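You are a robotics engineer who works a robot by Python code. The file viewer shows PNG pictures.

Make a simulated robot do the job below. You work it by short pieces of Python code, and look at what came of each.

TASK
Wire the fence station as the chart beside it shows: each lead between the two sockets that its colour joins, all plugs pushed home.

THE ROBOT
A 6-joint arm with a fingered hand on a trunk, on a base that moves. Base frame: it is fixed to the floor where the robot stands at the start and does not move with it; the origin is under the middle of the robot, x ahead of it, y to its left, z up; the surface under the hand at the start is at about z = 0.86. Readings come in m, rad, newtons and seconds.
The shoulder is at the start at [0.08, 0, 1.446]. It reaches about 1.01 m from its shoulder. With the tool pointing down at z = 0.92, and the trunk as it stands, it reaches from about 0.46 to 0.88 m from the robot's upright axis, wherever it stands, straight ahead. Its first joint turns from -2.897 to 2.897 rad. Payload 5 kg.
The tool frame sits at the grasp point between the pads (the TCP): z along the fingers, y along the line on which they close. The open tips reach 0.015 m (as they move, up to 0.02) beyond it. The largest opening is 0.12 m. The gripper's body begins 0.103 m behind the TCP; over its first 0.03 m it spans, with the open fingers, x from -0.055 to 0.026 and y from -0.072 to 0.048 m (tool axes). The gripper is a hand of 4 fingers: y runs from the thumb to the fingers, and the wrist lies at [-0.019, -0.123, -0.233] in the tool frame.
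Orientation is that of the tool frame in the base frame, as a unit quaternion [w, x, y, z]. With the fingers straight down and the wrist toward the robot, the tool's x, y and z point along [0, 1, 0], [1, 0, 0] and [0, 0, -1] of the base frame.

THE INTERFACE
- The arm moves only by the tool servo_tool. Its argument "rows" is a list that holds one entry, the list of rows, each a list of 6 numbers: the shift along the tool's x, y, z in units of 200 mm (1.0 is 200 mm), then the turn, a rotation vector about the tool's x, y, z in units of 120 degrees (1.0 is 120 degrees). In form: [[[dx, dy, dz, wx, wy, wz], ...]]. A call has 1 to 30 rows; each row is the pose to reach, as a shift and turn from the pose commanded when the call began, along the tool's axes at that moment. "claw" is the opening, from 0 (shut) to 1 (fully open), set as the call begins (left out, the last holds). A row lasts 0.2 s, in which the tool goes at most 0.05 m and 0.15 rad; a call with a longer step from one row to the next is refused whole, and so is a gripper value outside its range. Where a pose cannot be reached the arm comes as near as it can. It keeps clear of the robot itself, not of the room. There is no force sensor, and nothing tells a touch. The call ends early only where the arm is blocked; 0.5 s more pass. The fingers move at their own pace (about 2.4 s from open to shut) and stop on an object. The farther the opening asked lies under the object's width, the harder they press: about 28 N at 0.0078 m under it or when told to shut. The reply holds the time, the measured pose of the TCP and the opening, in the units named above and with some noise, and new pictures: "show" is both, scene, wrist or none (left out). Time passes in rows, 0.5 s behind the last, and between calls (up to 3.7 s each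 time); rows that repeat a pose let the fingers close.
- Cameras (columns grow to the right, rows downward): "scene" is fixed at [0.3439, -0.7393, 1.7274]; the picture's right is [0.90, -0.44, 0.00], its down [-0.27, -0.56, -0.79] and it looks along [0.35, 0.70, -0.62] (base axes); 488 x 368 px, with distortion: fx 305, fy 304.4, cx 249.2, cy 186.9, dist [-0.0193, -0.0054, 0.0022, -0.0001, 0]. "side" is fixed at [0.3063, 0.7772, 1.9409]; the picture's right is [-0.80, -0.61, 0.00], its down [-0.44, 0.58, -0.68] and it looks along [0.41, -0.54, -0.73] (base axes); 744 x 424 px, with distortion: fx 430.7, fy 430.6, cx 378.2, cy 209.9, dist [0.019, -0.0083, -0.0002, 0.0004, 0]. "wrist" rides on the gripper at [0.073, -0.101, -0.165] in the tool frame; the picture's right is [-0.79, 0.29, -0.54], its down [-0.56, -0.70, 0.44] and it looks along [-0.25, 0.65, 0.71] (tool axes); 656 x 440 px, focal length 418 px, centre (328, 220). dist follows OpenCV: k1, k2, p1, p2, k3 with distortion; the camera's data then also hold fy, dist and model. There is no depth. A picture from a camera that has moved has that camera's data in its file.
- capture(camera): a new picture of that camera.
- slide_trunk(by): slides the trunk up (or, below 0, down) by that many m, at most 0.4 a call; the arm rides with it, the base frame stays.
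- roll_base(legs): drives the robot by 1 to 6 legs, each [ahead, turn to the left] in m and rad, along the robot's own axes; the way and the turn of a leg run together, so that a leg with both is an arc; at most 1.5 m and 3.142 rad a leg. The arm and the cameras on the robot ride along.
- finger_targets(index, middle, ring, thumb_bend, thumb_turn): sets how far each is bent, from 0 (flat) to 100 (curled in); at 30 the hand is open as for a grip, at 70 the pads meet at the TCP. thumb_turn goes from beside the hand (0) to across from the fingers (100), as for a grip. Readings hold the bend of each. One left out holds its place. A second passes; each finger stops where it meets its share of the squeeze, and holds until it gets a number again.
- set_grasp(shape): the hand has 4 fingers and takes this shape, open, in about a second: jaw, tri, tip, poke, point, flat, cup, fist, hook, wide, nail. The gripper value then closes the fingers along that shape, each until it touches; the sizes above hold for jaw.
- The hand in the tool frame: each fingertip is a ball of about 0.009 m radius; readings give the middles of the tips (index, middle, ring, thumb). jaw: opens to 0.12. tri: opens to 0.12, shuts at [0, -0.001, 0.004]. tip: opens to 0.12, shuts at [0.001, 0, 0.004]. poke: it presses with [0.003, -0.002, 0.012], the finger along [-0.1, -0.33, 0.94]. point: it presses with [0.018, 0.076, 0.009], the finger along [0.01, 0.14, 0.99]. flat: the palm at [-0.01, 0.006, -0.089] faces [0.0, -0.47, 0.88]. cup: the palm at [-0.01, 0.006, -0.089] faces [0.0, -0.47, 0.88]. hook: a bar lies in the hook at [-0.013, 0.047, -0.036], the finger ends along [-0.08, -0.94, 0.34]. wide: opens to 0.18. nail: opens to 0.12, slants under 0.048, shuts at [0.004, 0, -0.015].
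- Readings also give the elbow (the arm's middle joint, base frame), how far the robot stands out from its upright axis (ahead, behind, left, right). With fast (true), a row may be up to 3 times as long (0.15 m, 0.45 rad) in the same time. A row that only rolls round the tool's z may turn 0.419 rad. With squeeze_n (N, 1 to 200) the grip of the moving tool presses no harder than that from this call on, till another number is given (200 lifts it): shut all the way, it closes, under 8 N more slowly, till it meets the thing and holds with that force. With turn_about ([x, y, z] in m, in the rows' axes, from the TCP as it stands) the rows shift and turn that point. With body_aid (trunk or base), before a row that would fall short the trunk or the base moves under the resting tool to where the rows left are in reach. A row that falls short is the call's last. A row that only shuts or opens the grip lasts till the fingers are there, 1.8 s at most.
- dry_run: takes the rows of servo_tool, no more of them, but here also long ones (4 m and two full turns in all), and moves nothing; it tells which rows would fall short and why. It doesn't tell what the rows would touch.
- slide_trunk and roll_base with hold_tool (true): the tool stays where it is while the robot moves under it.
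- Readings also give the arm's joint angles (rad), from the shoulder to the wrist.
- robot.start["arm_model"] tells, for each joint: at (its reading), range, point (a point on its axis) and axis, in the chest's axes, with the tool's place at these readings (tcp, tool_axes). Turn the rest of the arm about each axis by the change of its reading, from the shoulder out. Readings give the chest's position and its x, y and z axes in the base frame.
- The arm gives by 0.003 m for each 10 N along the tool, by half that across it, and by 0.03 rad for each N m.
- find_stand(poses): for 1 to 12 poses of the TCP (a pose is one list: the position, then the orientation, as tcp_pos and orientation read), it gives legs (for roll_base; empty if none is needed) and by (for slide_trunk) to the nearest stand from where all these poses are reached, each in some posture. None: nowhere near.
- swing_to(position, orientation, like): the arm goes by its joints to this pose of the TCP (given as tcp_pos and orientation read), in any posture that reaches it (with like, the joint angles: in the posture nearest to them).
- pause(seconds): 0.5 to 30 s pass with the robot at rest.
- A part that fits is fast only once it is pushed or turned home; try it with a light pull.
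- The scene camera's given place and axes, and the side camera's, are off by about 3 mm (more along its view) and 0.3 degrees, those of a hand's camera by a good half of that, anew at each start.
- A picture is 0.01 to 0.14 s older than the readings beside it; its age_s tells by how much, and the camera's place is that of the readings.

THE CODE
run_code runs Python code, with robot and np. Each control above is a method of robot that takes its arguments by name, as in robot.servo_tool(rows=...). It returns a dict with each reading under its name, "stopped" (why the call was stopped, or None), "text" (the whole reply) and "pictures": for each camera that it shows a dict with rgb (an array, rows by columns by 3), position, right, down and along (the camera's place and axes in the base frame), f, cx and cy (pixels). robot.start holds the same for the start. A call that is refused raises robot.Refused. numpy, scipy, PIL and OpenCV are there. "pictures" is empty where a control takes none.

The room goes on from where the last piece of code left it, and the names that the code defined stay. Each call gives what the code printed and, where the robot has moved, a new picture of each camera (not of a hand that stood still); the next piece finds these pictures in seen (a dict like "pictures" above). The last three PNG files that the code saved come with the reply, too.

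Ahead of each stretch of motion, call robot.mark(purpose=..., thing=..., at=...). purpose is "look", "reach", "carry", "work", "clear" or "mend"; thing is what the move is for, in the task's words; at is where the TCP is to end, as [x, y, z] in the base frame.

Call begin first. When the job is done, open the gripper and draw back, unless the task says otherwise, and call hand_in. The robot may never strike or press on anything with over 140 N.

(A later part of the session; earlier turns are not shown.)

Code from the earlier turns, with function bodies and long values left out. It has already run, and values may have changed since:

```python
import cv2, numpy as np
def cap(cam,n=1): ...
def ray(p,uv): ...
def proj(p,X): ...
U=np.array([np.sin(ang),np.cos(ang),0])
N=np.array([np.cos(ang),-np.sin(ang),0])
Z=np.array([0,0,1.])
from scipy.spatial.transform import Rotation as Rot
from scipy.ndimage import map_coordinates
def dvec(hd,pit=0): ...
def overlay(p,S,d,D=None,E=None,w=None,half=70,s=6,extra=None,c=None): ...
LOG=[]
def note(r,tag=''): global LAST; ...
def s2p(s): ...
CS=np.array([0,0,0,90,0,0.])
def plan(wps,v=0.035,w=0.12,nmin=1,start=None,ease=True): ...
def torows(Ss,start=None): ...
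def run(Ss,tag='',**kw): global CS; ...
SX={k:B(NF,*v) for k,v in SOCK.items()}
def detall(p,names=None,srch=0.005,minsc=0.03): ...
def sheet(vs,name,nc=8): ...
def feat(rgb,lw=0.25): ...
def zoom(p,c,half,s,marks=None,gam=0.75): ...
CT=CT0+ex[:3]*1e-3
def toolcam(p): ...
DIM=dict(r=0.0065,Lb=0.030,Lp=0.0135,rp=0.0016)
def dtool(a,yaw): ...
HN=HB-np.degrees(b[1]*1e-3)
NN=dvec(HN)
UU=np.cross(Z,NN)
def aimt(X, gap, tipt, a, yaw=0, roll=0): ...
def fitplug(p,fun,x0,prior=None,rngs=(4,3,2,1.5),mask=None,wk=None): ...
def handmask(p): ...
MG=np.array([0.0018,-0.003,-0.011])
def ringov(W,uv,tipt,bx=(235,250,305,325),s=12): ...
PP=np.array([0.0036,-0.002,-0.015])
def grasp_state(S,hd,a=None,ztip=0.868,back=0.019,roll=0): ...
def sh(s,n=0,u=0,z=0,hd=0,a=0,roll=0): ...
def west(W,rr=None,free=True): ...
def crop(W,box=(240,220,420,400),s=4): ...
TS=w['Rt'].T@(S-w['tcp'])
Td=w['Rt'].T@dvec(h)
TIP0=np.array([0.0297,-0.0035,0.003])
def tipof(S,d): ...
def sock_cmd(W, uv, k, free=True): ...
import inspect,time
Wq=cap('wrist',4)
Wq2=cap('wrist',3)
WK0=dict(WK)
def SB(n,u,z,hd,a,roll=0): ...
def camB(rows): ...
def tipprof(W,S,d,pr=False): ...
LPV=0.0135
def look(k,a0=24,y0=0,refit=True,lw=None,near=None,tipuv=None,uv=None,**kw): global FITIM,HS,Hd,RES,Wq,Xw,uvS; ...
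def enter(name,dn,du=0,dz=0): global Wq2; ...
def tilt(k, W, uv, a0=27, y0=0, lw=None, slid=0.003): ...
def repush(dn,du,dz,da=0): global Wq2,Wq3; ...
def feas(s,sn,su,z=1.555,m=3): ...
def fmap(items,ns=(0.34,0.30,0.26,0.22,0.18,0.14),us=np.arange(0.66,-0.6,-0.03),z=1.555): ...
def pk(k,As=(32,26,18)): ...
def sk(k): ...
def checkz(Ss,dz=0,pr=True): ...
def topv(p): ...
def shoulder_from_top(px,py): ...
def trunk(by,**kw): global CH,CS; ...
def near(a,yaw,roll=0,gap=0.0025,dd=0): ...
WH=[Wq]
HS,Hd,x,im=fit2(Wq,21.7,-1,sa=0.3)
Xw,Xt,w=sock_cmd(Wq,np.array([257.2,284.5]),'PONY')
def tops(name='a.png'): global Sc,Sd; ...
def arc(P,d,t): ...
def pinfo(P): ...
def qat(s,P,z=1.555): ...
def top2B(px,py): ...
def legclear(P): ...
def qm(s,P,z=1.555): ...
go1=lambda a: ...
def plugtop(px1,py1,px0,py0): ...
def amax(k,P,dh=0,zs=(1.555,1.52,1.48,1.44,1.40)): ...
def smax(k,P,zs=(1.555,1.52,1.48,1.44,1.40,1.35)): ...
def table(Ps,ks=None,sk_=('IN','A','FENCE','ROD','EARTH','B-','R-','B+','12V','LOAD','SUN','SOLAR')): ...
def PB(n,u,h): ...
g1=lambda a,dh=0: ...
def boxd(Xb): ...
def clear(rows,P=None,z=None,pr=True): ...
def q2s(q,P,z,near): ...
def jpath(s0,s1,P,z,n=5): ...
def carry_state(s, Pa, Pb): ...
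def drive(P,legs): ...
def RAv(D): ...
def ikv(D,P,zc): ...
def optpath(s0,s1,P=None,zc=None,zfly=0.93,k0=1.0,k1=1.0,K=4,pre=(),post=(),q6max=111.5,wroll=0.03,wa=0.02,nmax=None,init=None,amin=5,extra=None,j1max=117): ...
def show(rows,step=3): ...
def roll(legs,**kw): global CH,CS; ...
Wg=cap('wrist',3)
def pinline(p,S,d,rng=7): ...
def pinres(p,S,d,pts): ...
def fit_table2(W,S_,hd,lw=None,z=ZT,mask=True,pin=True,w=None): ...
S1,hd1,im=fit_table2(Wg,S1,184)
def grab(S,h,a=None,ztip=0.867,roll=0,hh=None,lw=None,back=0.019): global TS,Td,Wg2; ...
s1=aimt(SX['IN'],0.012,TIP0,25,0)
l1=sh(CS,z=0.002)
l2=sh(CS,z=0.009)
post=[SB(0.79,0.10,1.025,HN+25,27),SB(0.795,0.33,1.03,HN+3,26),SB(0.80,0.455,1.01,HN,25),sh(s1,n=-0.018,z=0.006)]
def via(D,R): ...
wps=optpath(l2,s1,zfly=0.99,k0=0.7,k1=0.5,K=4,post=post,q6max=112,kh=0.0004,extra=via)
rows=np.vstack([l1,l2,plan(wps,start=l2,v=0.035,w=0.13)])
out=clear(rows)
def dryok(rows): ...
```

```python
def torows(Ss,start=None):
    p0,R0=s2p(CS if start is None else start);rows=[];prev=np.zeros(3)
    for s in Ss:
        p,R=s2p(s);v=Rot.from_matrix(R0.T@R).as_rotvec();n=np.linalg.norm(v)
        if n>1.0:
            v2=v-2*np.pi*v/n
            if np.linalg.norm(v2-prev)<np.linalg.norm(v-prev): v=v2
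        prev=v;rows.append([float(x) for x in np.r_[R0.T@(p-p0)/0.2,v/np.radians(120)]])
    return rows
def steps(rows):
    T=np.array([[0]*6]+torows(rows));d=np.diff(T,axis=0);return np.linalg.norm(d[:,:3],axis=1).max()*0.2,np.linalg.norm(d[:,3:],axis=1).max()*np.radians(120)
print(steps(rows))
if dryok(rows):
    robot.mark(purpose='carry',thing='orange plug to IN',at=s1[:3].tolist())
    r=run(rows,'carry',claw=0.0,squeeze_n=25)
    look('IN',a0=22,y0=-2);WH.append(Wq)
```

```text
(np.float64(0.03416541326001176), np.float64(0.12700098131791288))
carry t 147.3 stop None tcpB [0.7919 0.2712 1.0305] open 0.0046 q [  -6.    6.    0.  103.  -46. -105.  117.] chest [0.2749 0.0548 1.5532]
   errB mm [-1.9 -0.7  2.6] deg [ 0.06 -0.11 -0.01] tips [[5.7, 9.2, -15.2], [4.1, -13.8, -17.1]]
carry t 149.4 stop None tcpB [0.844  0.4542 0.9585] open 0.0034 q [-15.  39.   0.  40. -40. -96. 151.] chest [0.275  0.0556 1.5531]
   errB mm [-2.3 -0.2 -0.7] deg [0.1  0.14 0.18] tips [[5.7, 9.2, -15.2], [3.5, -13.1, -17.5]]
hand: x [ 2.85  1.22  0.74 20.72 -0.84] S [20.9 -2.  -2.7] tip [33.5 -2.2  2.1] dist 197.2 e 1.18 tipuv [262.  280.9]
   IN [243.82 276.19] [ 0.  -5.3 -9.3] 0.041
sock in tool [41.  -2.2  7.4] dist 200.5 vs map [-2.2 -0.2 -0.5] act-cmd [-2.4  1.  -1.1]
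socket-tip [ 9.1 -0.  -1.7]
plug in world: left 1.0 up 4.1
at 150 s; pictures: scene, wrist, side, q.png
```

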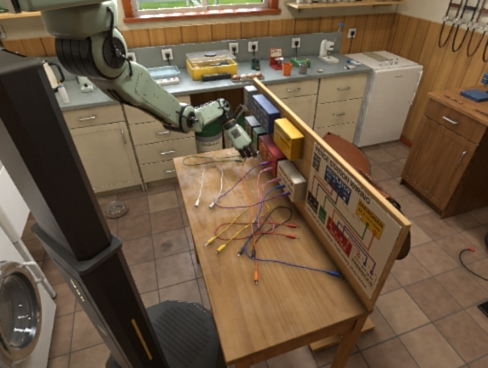

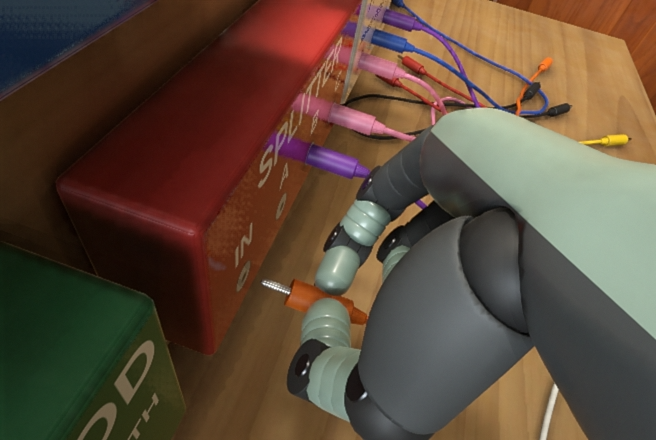

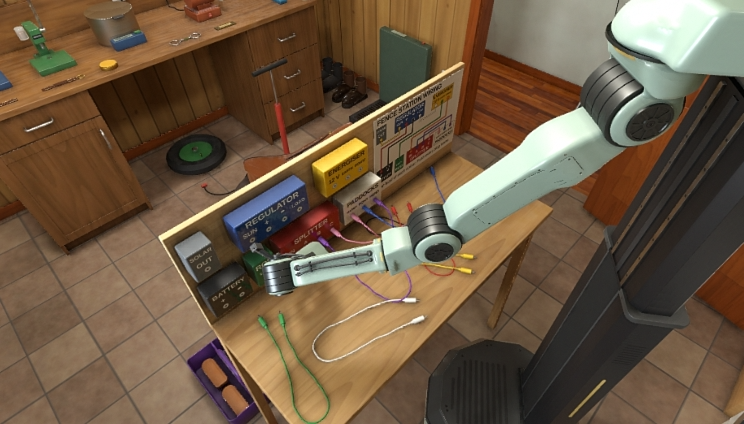

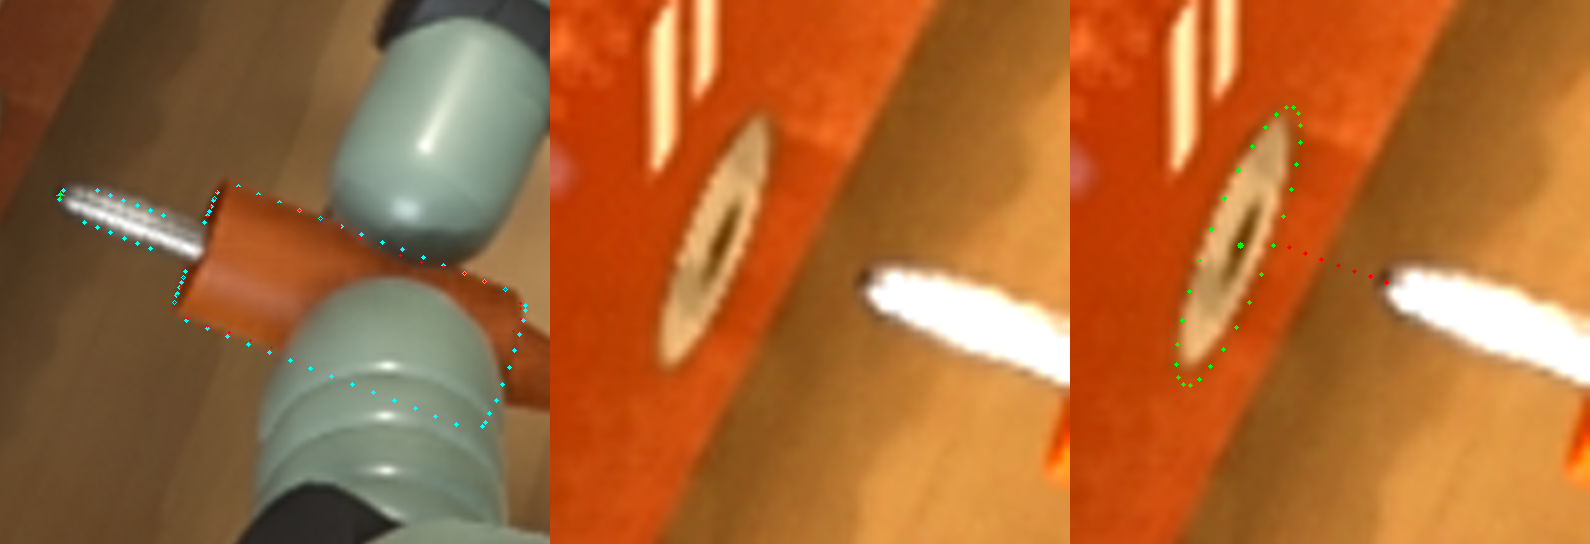

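```python
def fit2(W,a0=24,y0=0,sa=8,sy=4,lw=None,tipuv=None,notip=False,pr=True,sM=(3,1.5,0.6),dot=None,rim=0,pin=True,stip=0.25):
    p=toolcam(W);p['thumb']=LAST['fingertips'][3]
    if lw is not None:p['lw']=lw
    p['_f1']=W.setdefault('_f1',feat(W['rgb'],1.0))
    d0=dtool(26,0);e=np.array([0,1.,0]);v=np.cross(d0,e);D=DIM;wk=dict(WK0,tip=0,rear=0.25,rrim=0.3,rim=rim)
    def fun(x):
        d=dtool(x[3],x[4]);return MG+(x[0]*d0+x[1]*e+x[2]*v)*1e-3+0.018*d,d,D
    def dotof(x):
        S,d,_=fun(x);return d@(S-CT)/np.linalg.norm(S-CT)
    pri=lambda x:np.r_[x[:3]/sM,(x[3]-a0)/sa,(x[4]-y0)/sy,0 if dot is None else (dotof(x)-dot)/0.003]
    x,E,w,err=fitplug(p,fun,[0,0,0,a0,y0],rngs=(6,4,3,2),mask=handmask(p),prior=lambda x:np.r_[pri(x),(x[4]-y0)/1.0*(dot is None)],wk=wk)
    S,d,_=fun(x);tu=None;pts=pinline(p,S,d,4)[0] if pin else None
    if not notip:
        tu=tipprof(W,S,d)[0] if tipuv is None else np.array(tipuv,float)
        ax=proj(p,S+0.0135*d)[0]-proj(p,S)[0];ax/=np.linalg.norm(ax)
    def pri2(x):
        S,d,_=fun(x);return np.r_[pri(x),0 if notip else ((proj(p,S+LPV*d)[0]-tu)@ax)/stip,pinres(p,S,d,pts)*0.5 if pin else 0]
    x,E,w,err=fitplug(p,fun,x,rngs=(2,1.5,1.5),mask=handmask(p),prior=pri2,wk=wk)
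    S,d,_=fun(x);tip=tipof(S,d)
    if pr: print('hand: x',x.round(2),'dot %.3f'%dotof(x),'tip',(tip*1e3).round(1),'dist %.1f'%(np.linalg.norm(tip-CT)*1e3),'e %.2f'%err,'tipuv',None if tu is None else tu.round(1))
    return S,d,x,overlay(p,S,d,D,E,w,half=55,s=5,extra=None if tu is None else [CT+ray(p,tu)*0.2])
def rimov(W,S,d,c=None,s=14,half=22):
    p=toolcam(W);c=(proj(p,S)[0] if c is None else c).astype(int);im=zoom(p,c,half,s);e=np.cross(d,[0,1,0]);e/=np.linalg.norm(e);v=np.cross(d,e)
    im2=im.copy()
    for uv in proj(p,np.array([S+0.0064*(np.cos(t)*e+np.sin(t)*v) for t in np.linspace(0,6.28,40)])): cv2.circle(im2,(int((uv[0]-c[0]+half)*s),int((uv[1]-c[1]+half)*s)),1,(0,255,255),-1)
    return im,im2
vs=[];c=proj(toolcam(Wq),HS)[0]
for dt in(-0.04,-0.08,-0.12):
    S_,d_,x,im=fit2(Wq,16,-3,dot=dt,rim=1,stip=0.6);a,b=rimov(Wq,S_,d_,c,s=10);vs.append(b)
S_,d_,x,im=fit2(Wq,15,-5,rim=1,stip=0.6)
sheet([a]+vs,'q.png')
```

```text
hand: x [ 2.85  1.33  0.89 16.95 -2.72] dot -0.040 tip [34.1 -3.2  0.2] dist 195.1 e 1.29 tipuv [262. 281.]
hand: x [ 2.72  1.31  0.89 15.   -3.82] dot -0.080 tip [34.2 -3.8 -0.9] dist 193.8 e 1.34 tipuv [261.9 281.2]
hand: x [ 2.61  1.21  0.77 13.02 -4.92] dot -0.119 tip [34.4 -4.5 -2.1] dist 192.4 e 1.35 tipuv [261.8 281.3]
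hand: x [ 2.9   1.31  0.86 20.22 -0.88] dot 0.026 tip [33.6 -2.2  1.9] dist 197.1 e 1.27 tipuv [261.9 281.2]
at 150 s; pictures: q.png
```

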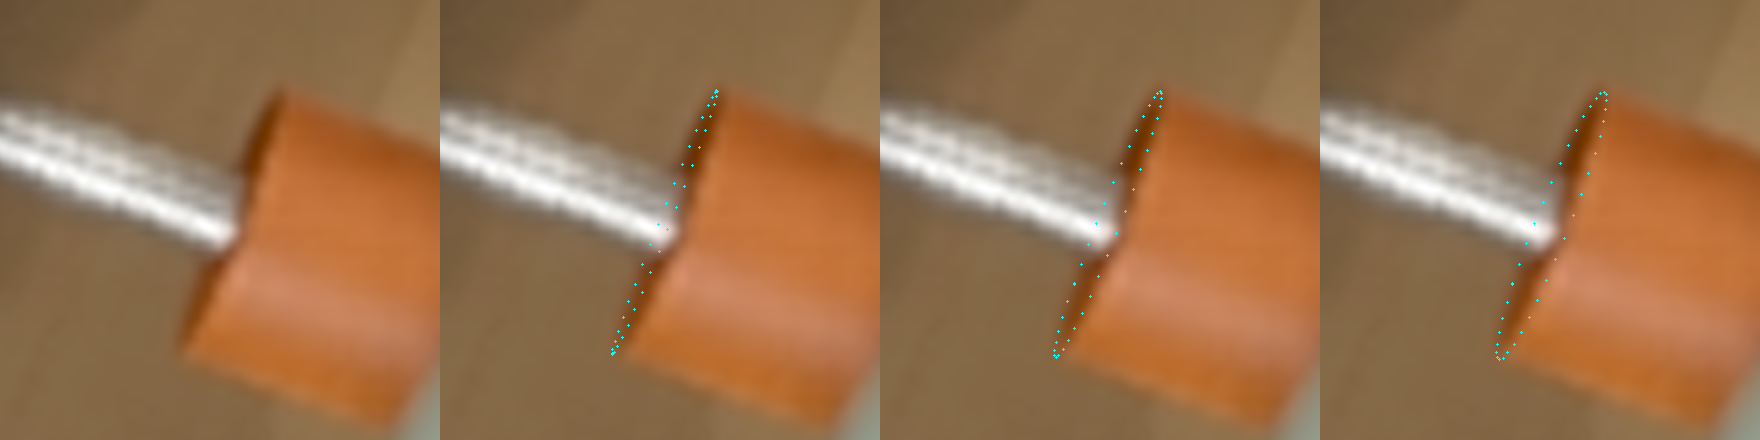

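```python
HS,Hd,x,im=fit2(Wq,15,-4,dot=-0.085,rim=1,stip=0.6)
r=near(21,-1.5,0)
look('IN',refit=False);WH.append(Wq)
```

```text
hand: x [ 2.71  1.31  0.89 14.75 -3.97] dot -0.085 tip [34.2 -3.9 -1. ] dist 193.7 e 1.35 tipuv [261.9 281.2]
cam n max 0.865 at [0.865  0.5533 1.1364]
near t 150.8 stop None tcpB [0.8492 0.4549 0.956 ] open 0.0029 q [-14.  44.   0.  32. -37. -95. 151.] chest [0.2751 0.0556 1.5531]
   errB mm [-3.3  1.3 -0.4] deg [-0.03 -0.16 -0.17] tips [[5.2, 9.5, -14.5], [4.4, -14.1, -15.7]]
   IN [261.6  251.46] [ -0.  -11.9   5.1] 0.024
sock in tool [41.4  6.8 -4.4] dist 195.1 vs map [ -0.2 -10.8   6.7] act-cmd [-2.9  1.4  0.3]
socket-tip [  5.1 -10.8   5.7]
plug in world: left 2.2 up 6.4
at 151 s; pictures: scene, wrist, side, q.png
```

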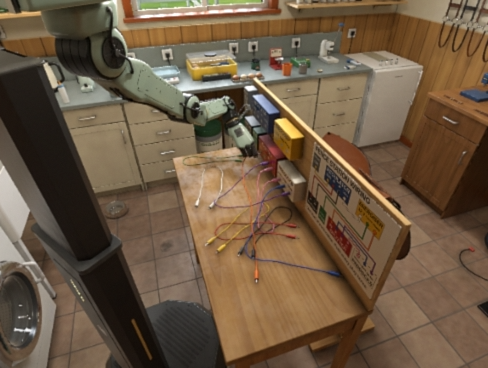

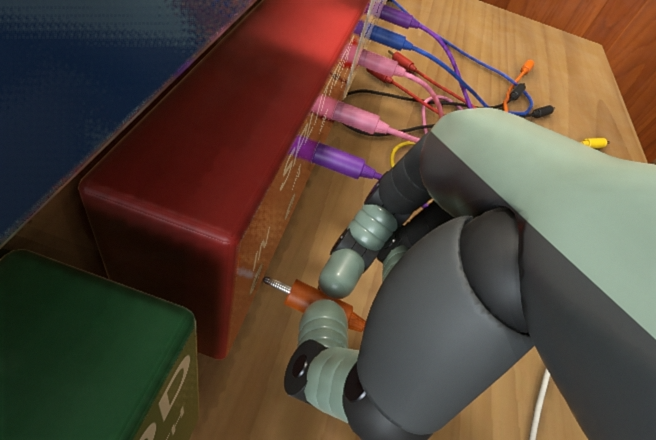

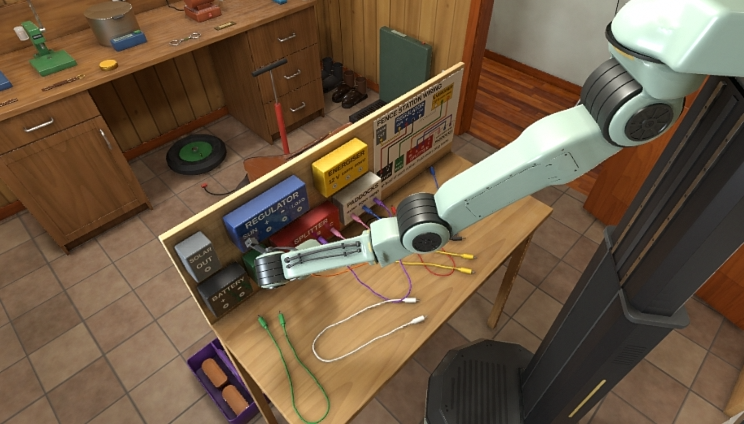

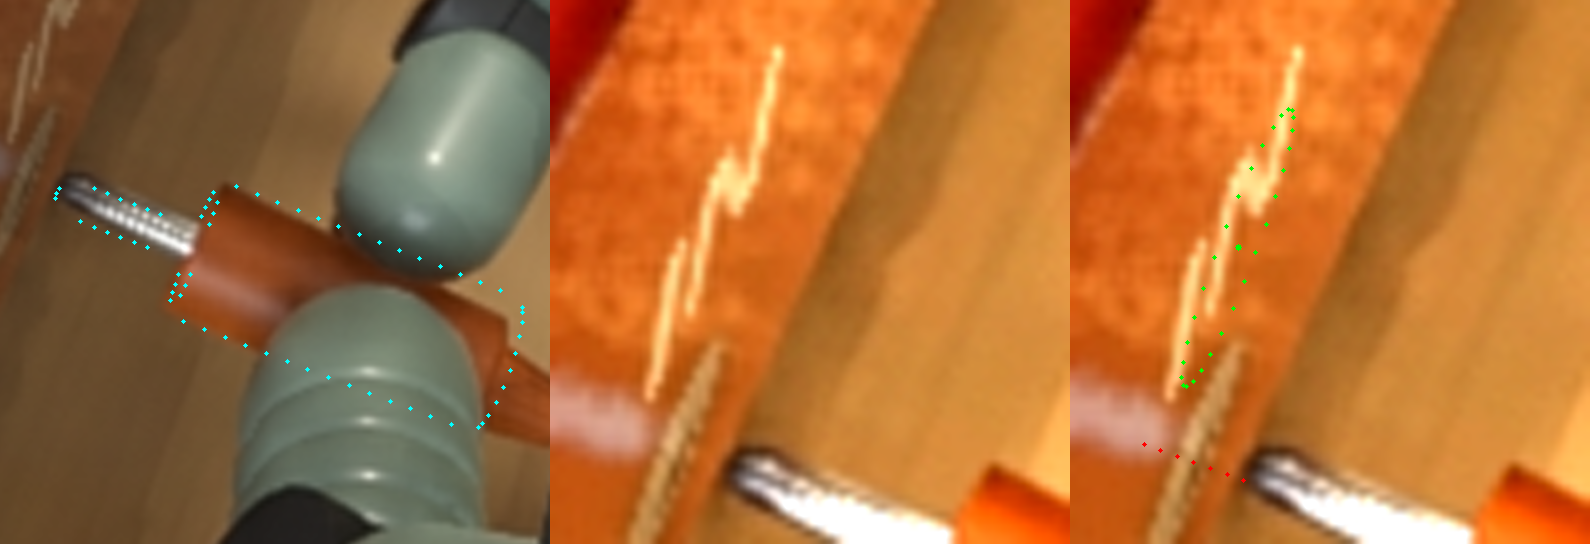

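```python
def ringfind(W,k,uv0=None,srch=7):
    w=west(W);uv0=proj(w,SX[k])[0] if uv0 is None else np.array(uv0,float);dist=np.linalg.norm(SX[k]-w['position'])
    t=np.linspace(0,2*np.pi,48,endpoint=False);X=w['position']+ray(w,uv0)*dist
    ring=lambda r:proj(w,X+r*(np.cos(t)[:,None]*UU+np.sin(t)[:,None]*Z))-uv0
    o=ring(0.0078);nr=np.c_[np.gradient(o[:,1]),-np.gradient(o[:,0])];nr/=np.linalg.norm(nr,axis=1)[:,None];nr*=np.sign((nr*o).sum(1))[:,None]
    f=feat(W['rgb'],0.6);ins=ring(0.0062);out=o+nr*1.6;best=[]
    g=lambda P:np.stack([map_coordinates(f[...,c],[P[...,1],P[...,0]],order=1) for c in range(4)],-1)
    dd=np.stack(np.meshgrid(np.arange(-srch,srch+.1,0.25),np.arange(-srch,srch+.1,0.25)),-1).reshape(-1,1,2)+uv0
    Df=g(dd+ins)-g(dd+out);m=Df.mean(1);u=m/np.linalg.norm(m,axis=1)[:,None];pr=(Df*u[:,None]).sum(2)
    sc=np.sort(pr,1)[:,4:40].mean(1);i=sc.argmax();return dd[i,0],sc[i]
def look(k,a0=24,y0=0,refit=True,lw=None,tipuv=None,uv=None,W=None,old=False,**kw):
    global HS,Hd,Wq,uvS,Xw,RES
    if W is None: cap('wrist');Wq=cap('wrist',4);WH.append(Wq)
    else: Wq=W
    if refit: HS,Hd,x,im=fit2(Wq,a0,y0,lw=lw,tipuv=tipuv,**kw)
    else: im=overlay(toolcam(Wq),HS,Hd,half=55,s=5)
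    if uv is not None: uvS=np.array(uv,float)
    elif old: uvS=detall(west(Wq),[k],srch=0.008,minsc=0.0)[0][k]
    else: uvS,sc=ringfind(Wq,k);print('ring',uvS.round(1),round(sc,1))
    ro=ringov(Wq,uvS,tipof(HS,Hd),bx=(int(uvS[0])-15,int(uvS[1])-28,int(uvS[0])+55,int(uvS[1])+40),s=8)
    sheet([np.hstack([im[:544],ro])],'q.png')
    Xw,Xt,w=sock_cmd(Wq,uvS,k);RES=w['Rt']@(Xt-tipof(HS,Hd));print('socket-tip',(np.array([RES@NN,RES@UU,RES@Z])*1e3).round(1))
    dw=w['Rt']@Hd;print('plug in world: left %.1f up %.1f'%tuple(np.degrees([dw@UU,dw@Z])))
look('IN',17,1)
a,b=rimov(Wq,HS,Hd,s=10);a0_,_=rimov(WH[-2],HS,Hd,s=10);sheet([a0_,a,b],'t.png')
```

```text
hand: x [ 2.91 -0.58  0.83 19.02  4.41] dot 0.054 tip [33.7 -1.2  1.3] dist 197.0 e 1.36 tipuv [262.9 278.8]
ring [255.9 278.9] 27.3
sock in tool [36.7 -3.7  1.1] dist 195.1 vs map [-2.2 -0.3 -0.1] act-cmd [-2.9  1.4  0.3]
socket-tip [2.8 2.4 1.2]
plug in world: left -6.2 up 2.1
at 151 s; pictures: q.png, t.png
```

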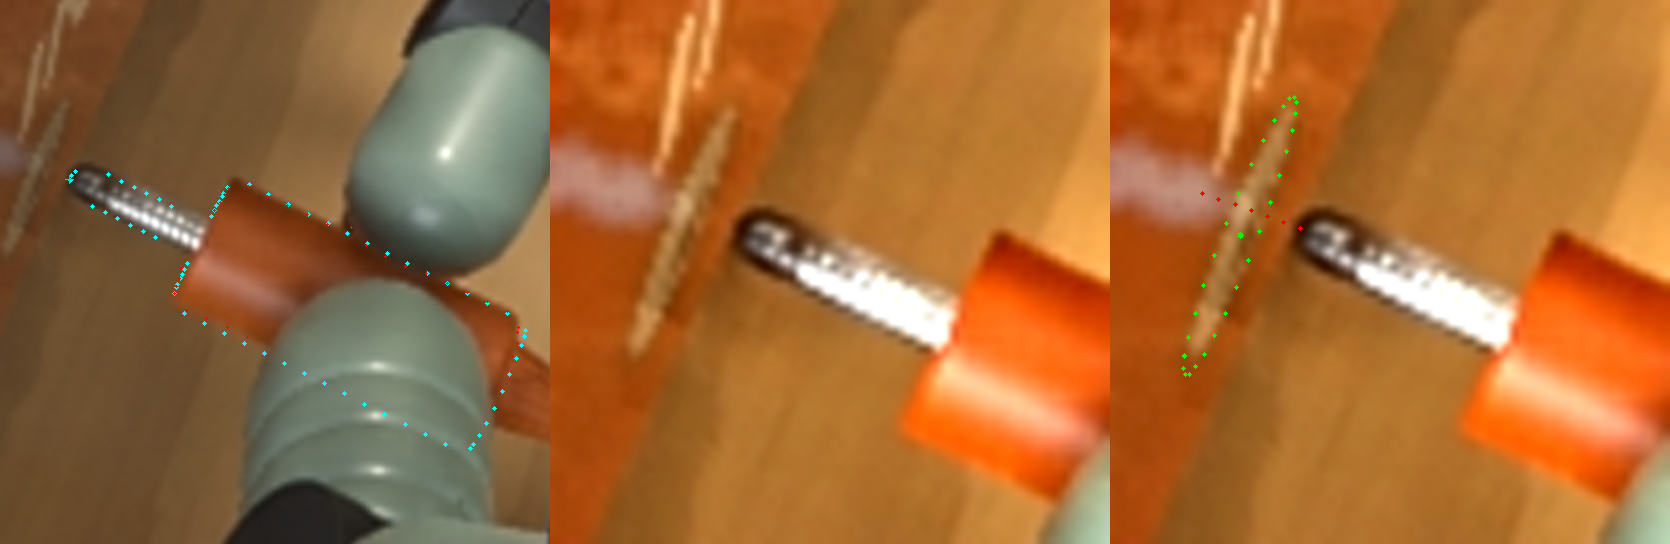

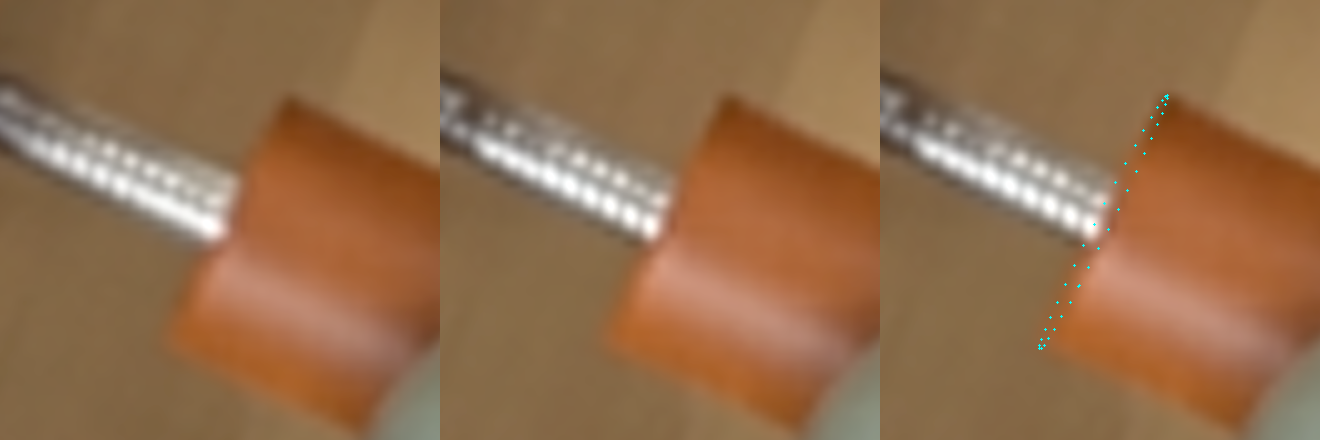

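```python
HS,Hd,x,im=fit2(Wq,16,3,dot=0.0,stip=0.4)
r=near(20.5,2,0,gap=0.0018)
look('IN',16,3,dot=0.0,stip=0.4)
a,b=rimov(Wq,HS,Hd,s=10);sheet([a,b],'t.png')
```

```text
hand: x [ 3.11 -0.39  1.09 16.34  2.83] dot 0.001 tip [34.3 -1.8  0.2] dist 195.7 e 1.41 tipuv [262.9 278.7]
cam n max 0.864 at [0.864  0.5534 1.1364]
near t 152.4 stop None tcpB [0.8516 0.4546 0.9565] open 0.0033 q [-14.  41.   0.  38. -38. -96. 146.] chest [0.2754 0.0547 1.5543]
   errB mm [-1.7  1.3 -0.3] deg [ 0.06 -0.02  0.09] tips [[5.2, 9.7, -15.2], [4.4, -14.1, -15.7]]
hand: x [ 3.25 -0.65  0.72 16.09  3.07] dot 0.000 tip [34.6 -2.  -0.2] dist 195.2 e 1.29 tipuv [261.9 277.4]
ring [259.6 276.3] 29.9
sock in tool [35.9 -1.9  0.4] dist 195.5 vs map [-1.8 -0.3 -0.1] act-cmd [-2.2  1.2 -0.1]
socket-tip [ 1.4 -0.  -0.2]
plug in world: left -1.0 up 4.4
at 152 s; pictures: scene, wrist, side, q.png, t.png
```

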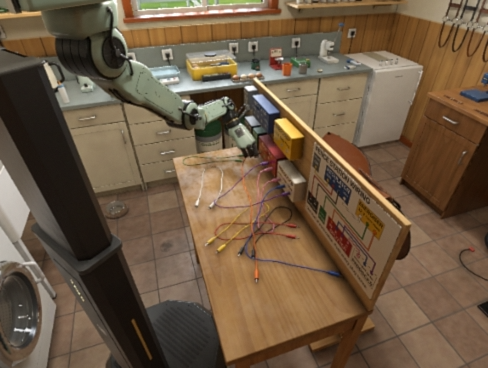

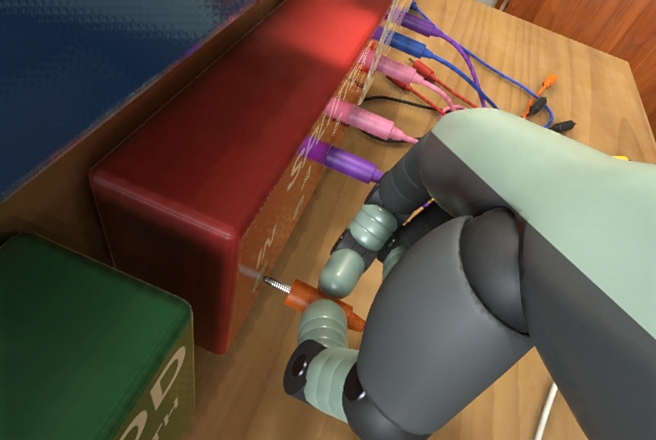

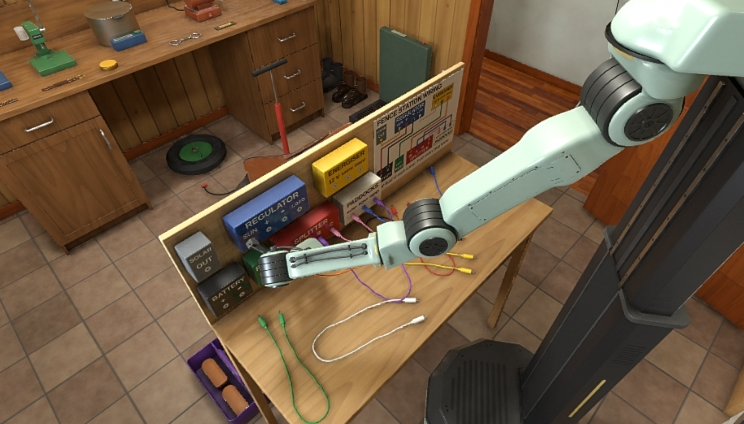

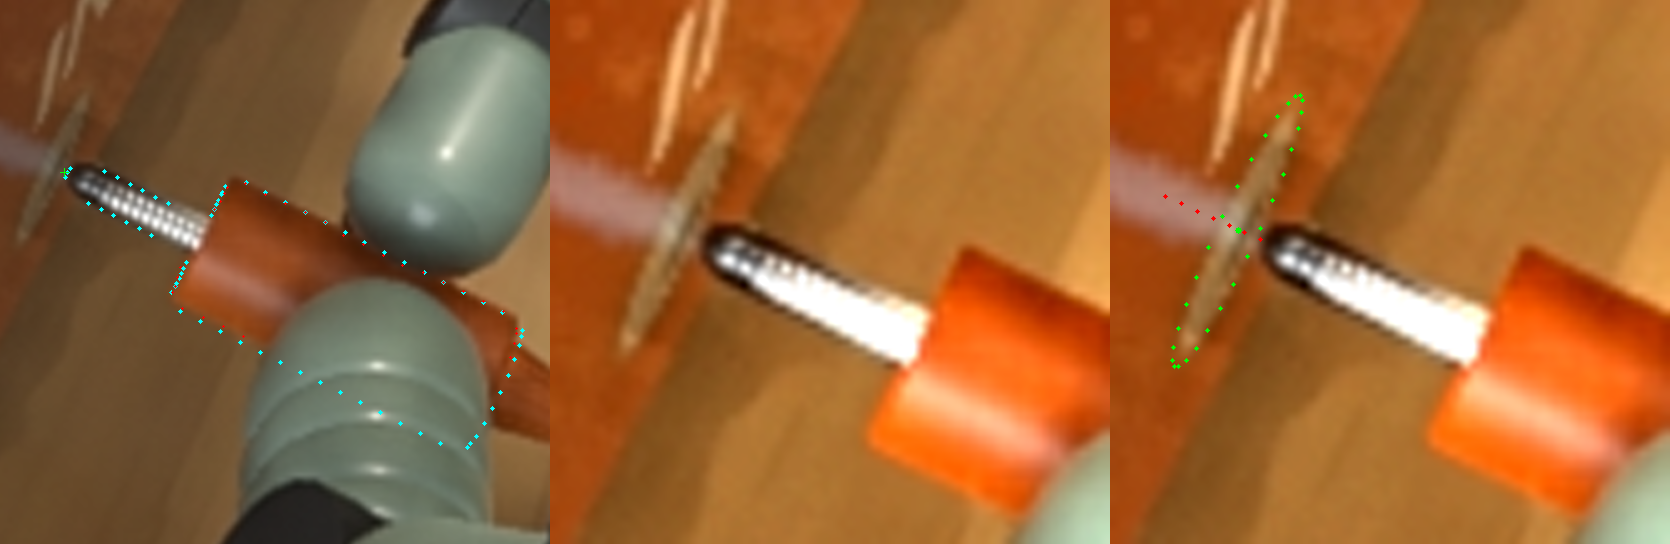

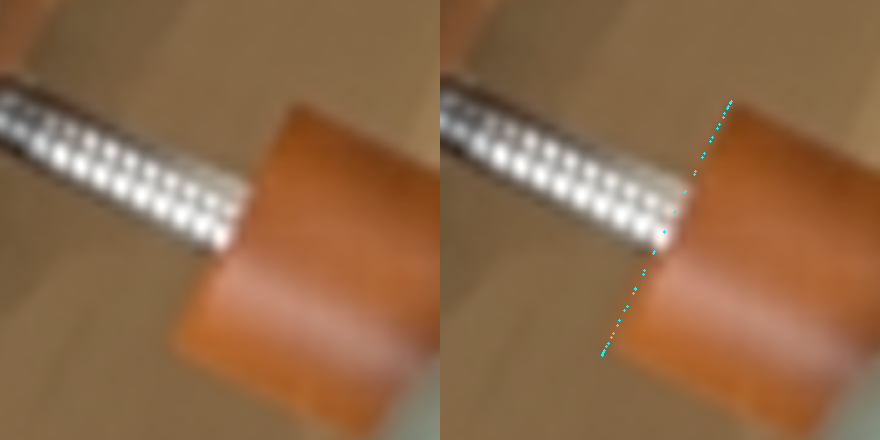

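```python
enter('orange plug into IN',0.005,0,0)
```

```text
enter t 153.5 stop None tcpB [0.8549 0.4549 0.957 ] open 0.0033 q [-14.  42.   0.  36. -38. -95. 147.] chest [0.2742 0.0545 1.5528]
   errB mm [-3.4  1.6  0.2] deg [-0.05 -0.14  0.07] tips [[4.8, 9.6, -14.2], [3.5, -13.8, -15.9]]
at 153 s; pictures: scene, wrist, side, q.png
```

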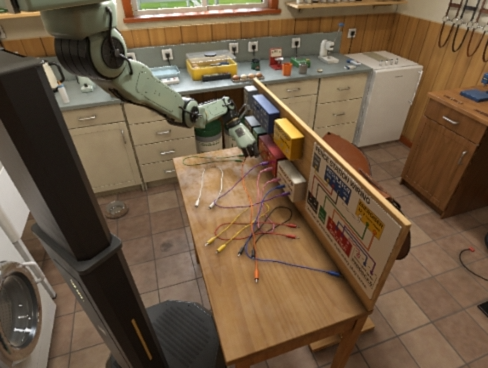

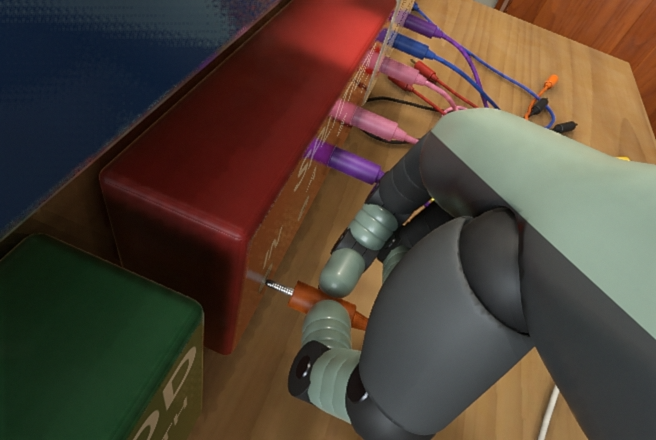

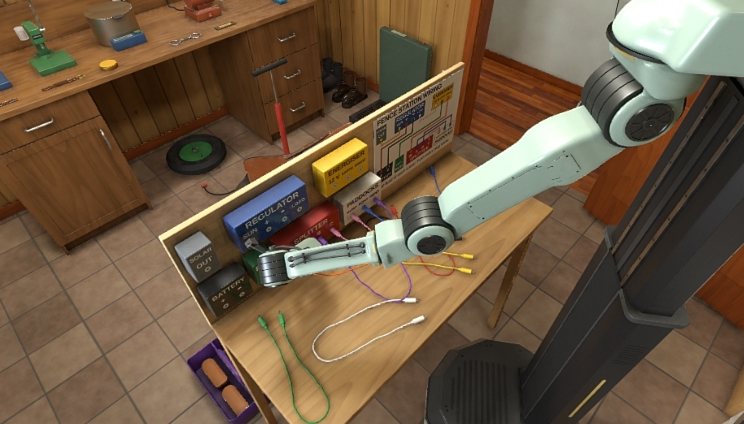

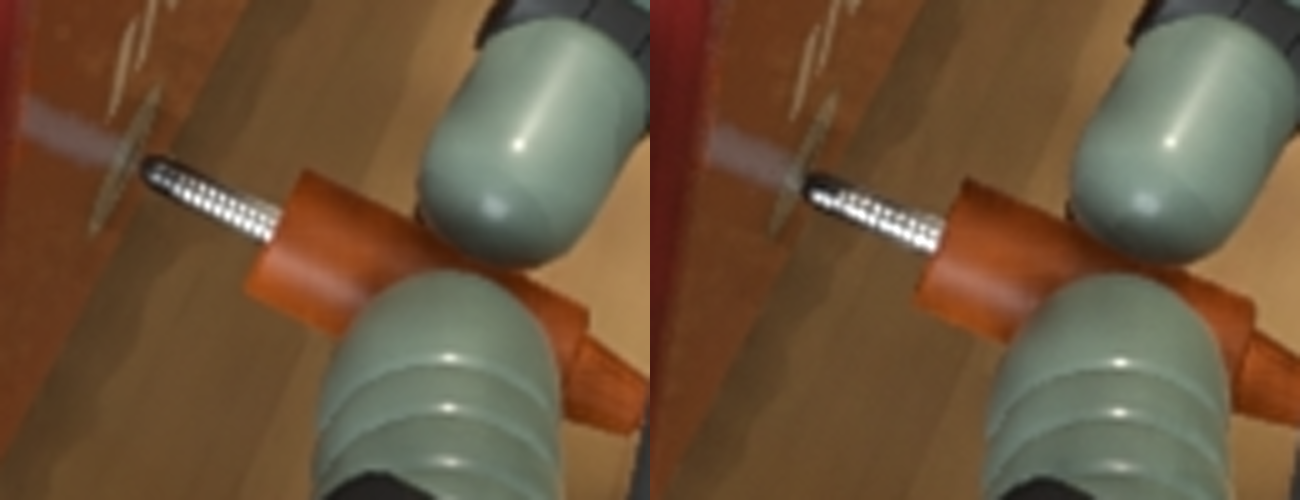

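```python
src=inspect.getsource(fit2).replace("sM=(3,1.5,0.6)","sM=(3,0.45,1.5)").replace("x[:3]/sM","(x[:3]-[1.5,0.8,0.7])/sM");exec(src);FIT2SRC=src
for W_,kw in[(WH[0],dict(a0=22,y0=-1,dot=0.045)),(Wq,dict(a0=16,y0=3,dot=0.0,stip=0.4))]: fit2(W_,**kw)
robot.mark(purpose='mend',thing='orange plug at IN',at=sh(CS,n=-0.005)[:3].tolist())
r=run([sh(CS,n=-0.003),sh(CS,n=-0.0048,u=0.0003,z=0.0018)],'back')
look('IN',16,0,stip=0.4)
a,b=rimov(Wq,HS,Hd,s=10);sheet([a,b],'t.png')
```

```text
hand: x [ 1.1   1.43  2.04 21.72 -0.17] dot 0.045 tip [31.2 -1.7  3. ] dist 198.8 e 1.13 tipuv [265.7 283.6]
hand: x [ 3.58  0.79  3.05 16.14  2.98] dot 0.000 tip [33.9 -0.6  2.1] dist 198.0 e 1.28 tipuv [262.3 277.1]
back t 154.4 stop None tcpB [0.8519 0.4536 0.9584] open 0.0019 q [-14.  41.   0.  38. -38. -96. 146.] chest [0.2748 0.0557 1.555 ]
   errB mm [-1.6 -0.  -0.2] deg [ 0.09 -0.13 -0.02] tips [[4.8, 9.6, -14.2], [3.5, -13.8, -15.9]]
hand: x [ 2.36  0.9   3.29 19.21  1.32] dot 0.026 tip [32.2 -1.4  3.3] dist 199.0 e 1.26 tipuv [263.6 281.8]
ring [260.3 279.6] 28.4
sock in tool [34.4 -2.   2.4] dist 197.5 vs map [-1.7  0.1 -0.3] act-cmd [-1.7  1.2  0.3]
socket-tip [1.7 0.7 1.6]
plug in world: left 0.8 up 1.3
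at 154 s; pictures: scene, wrist, side, q.png, t.png
```

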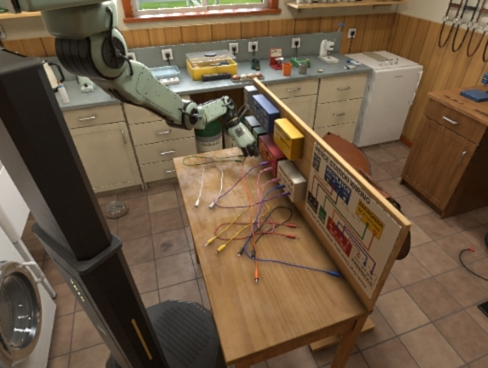

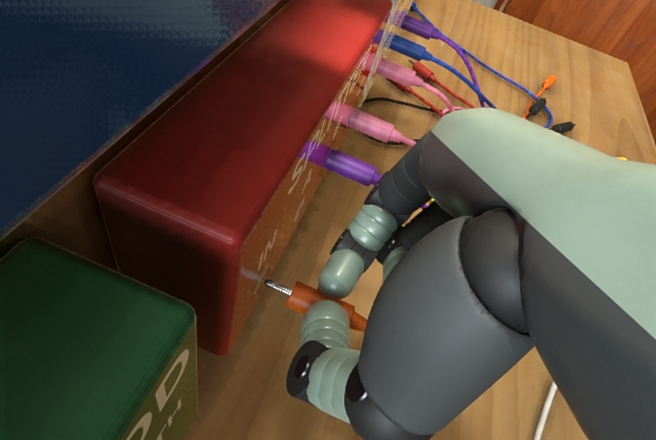

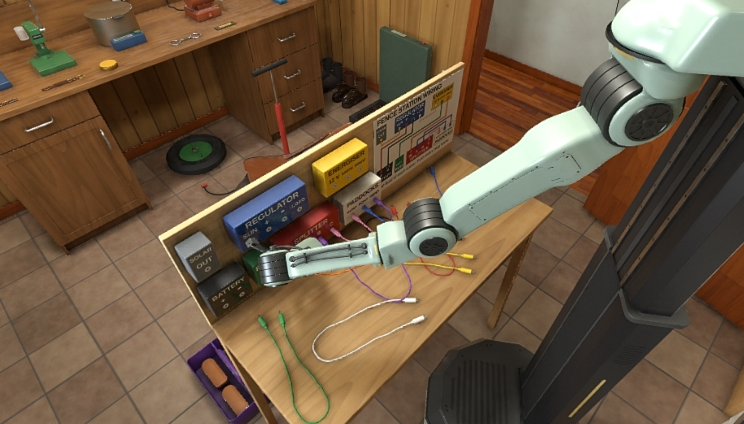

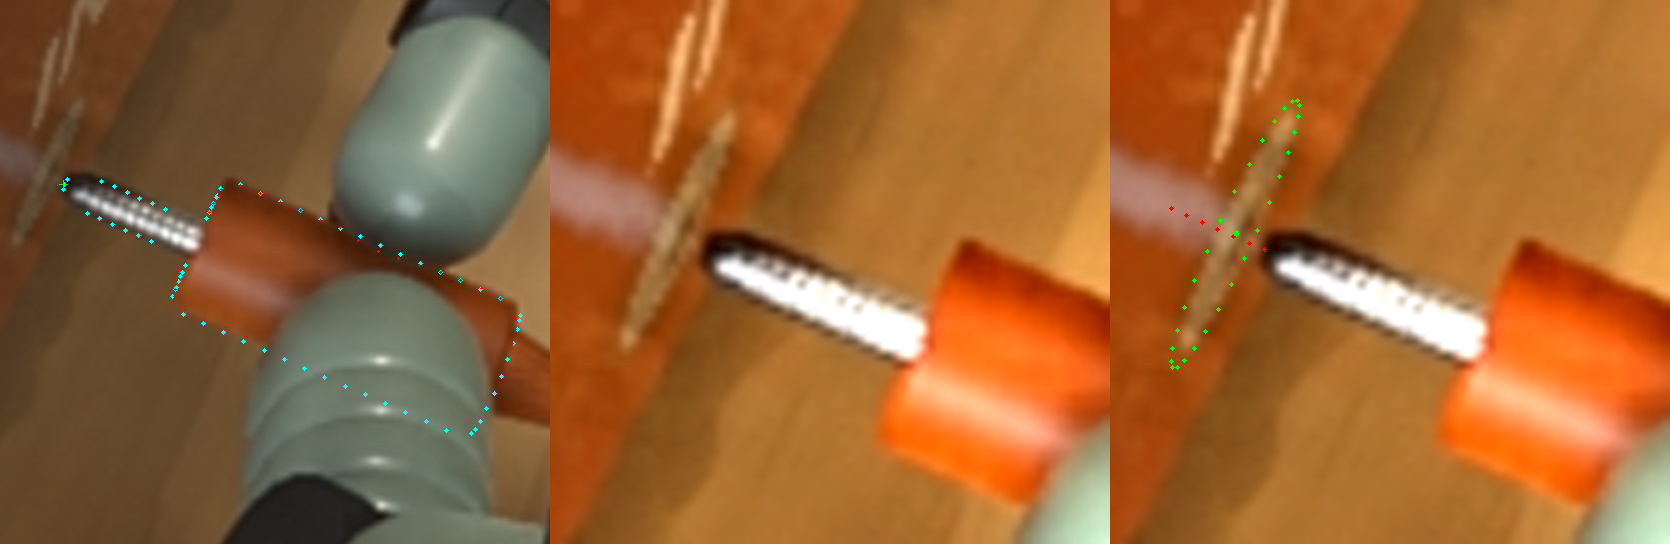

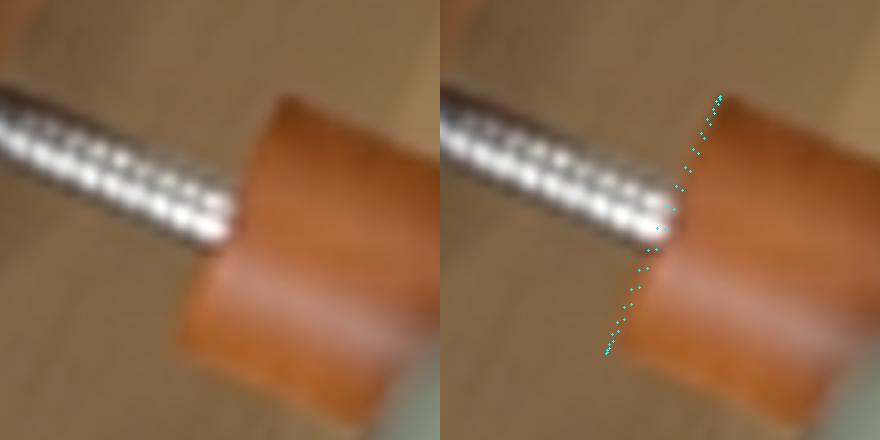

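```python
S_,d_,x,im=fit2(Wq2,16,0,stip=0.4,tipuv=(265.4,281.6))
rr_=[r for t,r in LOG if t=='enter'][-1]
w=west(Wq2,rr_);uvr,sc=ringfind(Wq2,'IN',uv0=(265,277.5),srch=4);print(uvr,sc)
X=w['position']+ray(w,uvr)*np.linalg.norm(SX['IN']-w['position']);print('cam to face',(X-w['position'])@NN,np.linalg.norm(X-w['position']))
c=np.array([266,279]);s=24;half=18;im=zoom(toolcam(Wq2),c,half,s,gam=0.6);im2=im.copy()
f=lambda uv:(int((uv[0]-c[0]+half)*s),int((uv[1]-c[1]+half)*s))
for t in np.linspace(0,6.28,60): cv2.circle(im2,f(proj(w,X+0.0078*(np.cos(t)*UU+np.sin(t)*Z))[0]),2,(0,255,0),-1)
rr2=ray(w,uvr);rr2=rr2-(rr2@NN)*NN;rr2/=np.linalg.norm(rr2);lat=np.cross(NN,rr2)
for dd,col in[(-0.005,(0,0,255)),(0,(255,255,0)),(0.005,(255,0,0))]:
    for l in np.arange(-0.005,0.0051,0.0005): cv2.circle(im2,f(proj(w,X+dd*rr2+l*lat)[0]),2,col,-1)
sheet([im,im2],'t.png')
```

```text
hand: x [ 1.65  1.14  2.94 20.73  2.15] dot 0.052 tip [31.4 -0.7  3.5] dist 199.7 e 1.28 tipuv [265.4 281.6]
[265.5  276.75] 27.493923
cam to face 0.023902972422529277 0.1958030618237386
at 154 s; pictures: t.png
```

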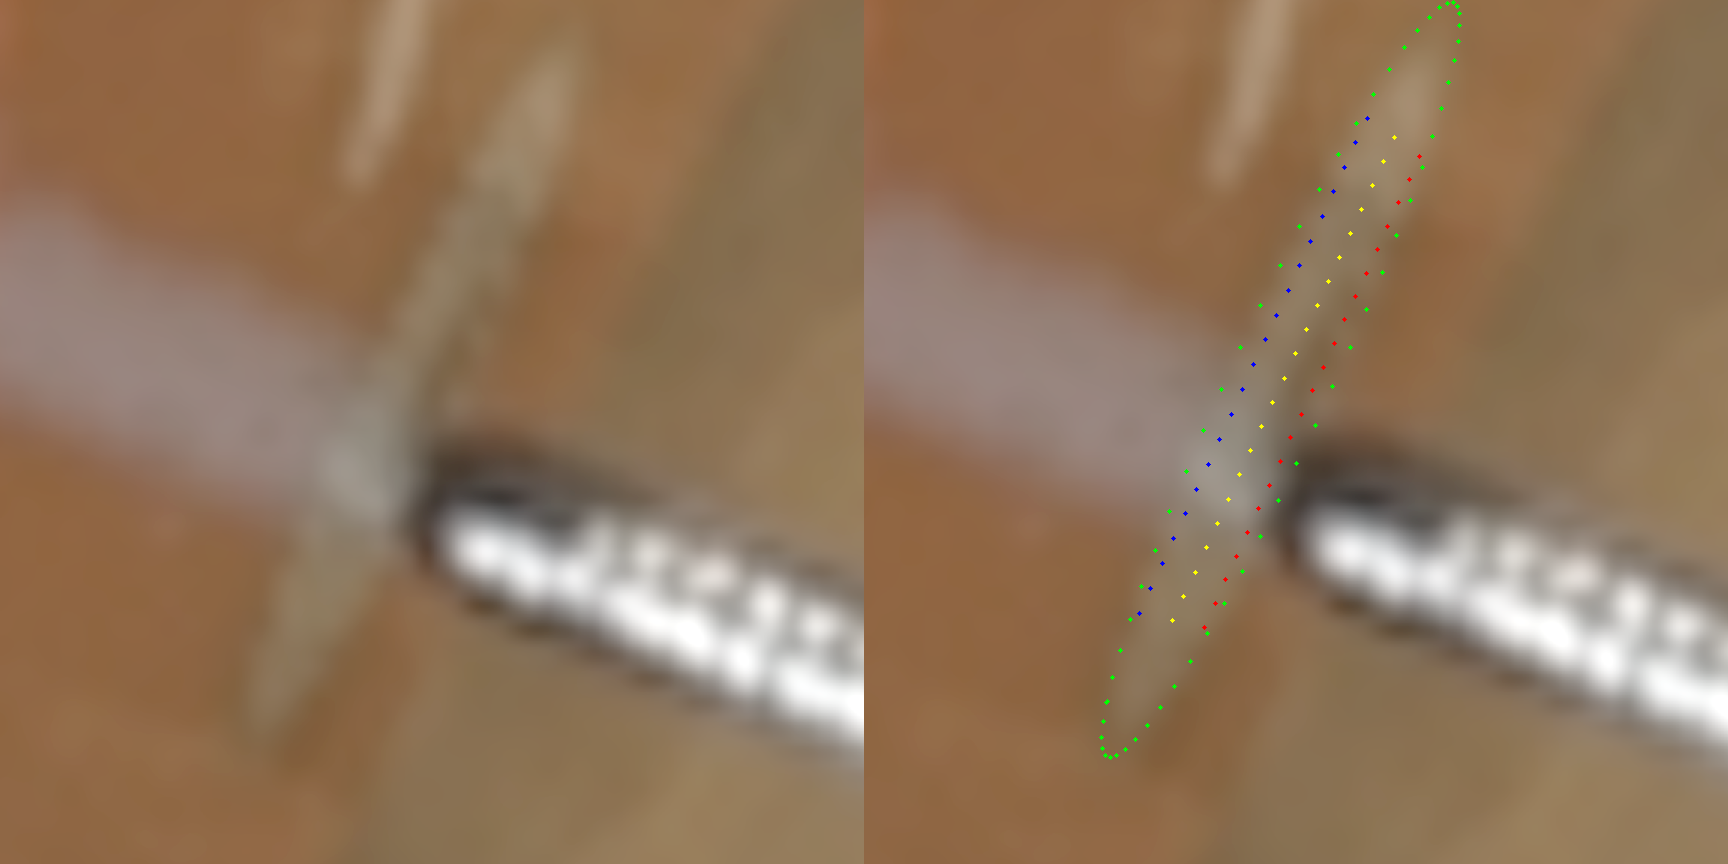

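```python
enter('orange plug into IN',0.0053,0.0003,0.0006)
```

```text
enter t 155.4 stop None tcpB [0.8562 0.4535 0.9609] open 0.0022 q [-14.  42.   0.  37. -38. -96. 146.] chest [0.2748 0.0557 1.555 ]
   errB mm [-2.6 -0.4  1.7] deg [ 0.09 -0.13 -0.02] tips [[4.8, 9.6, -14.2], [3.5, -13.8, -15.9]]
at 155 s; pictures: scene, wrist, side, q.png
```

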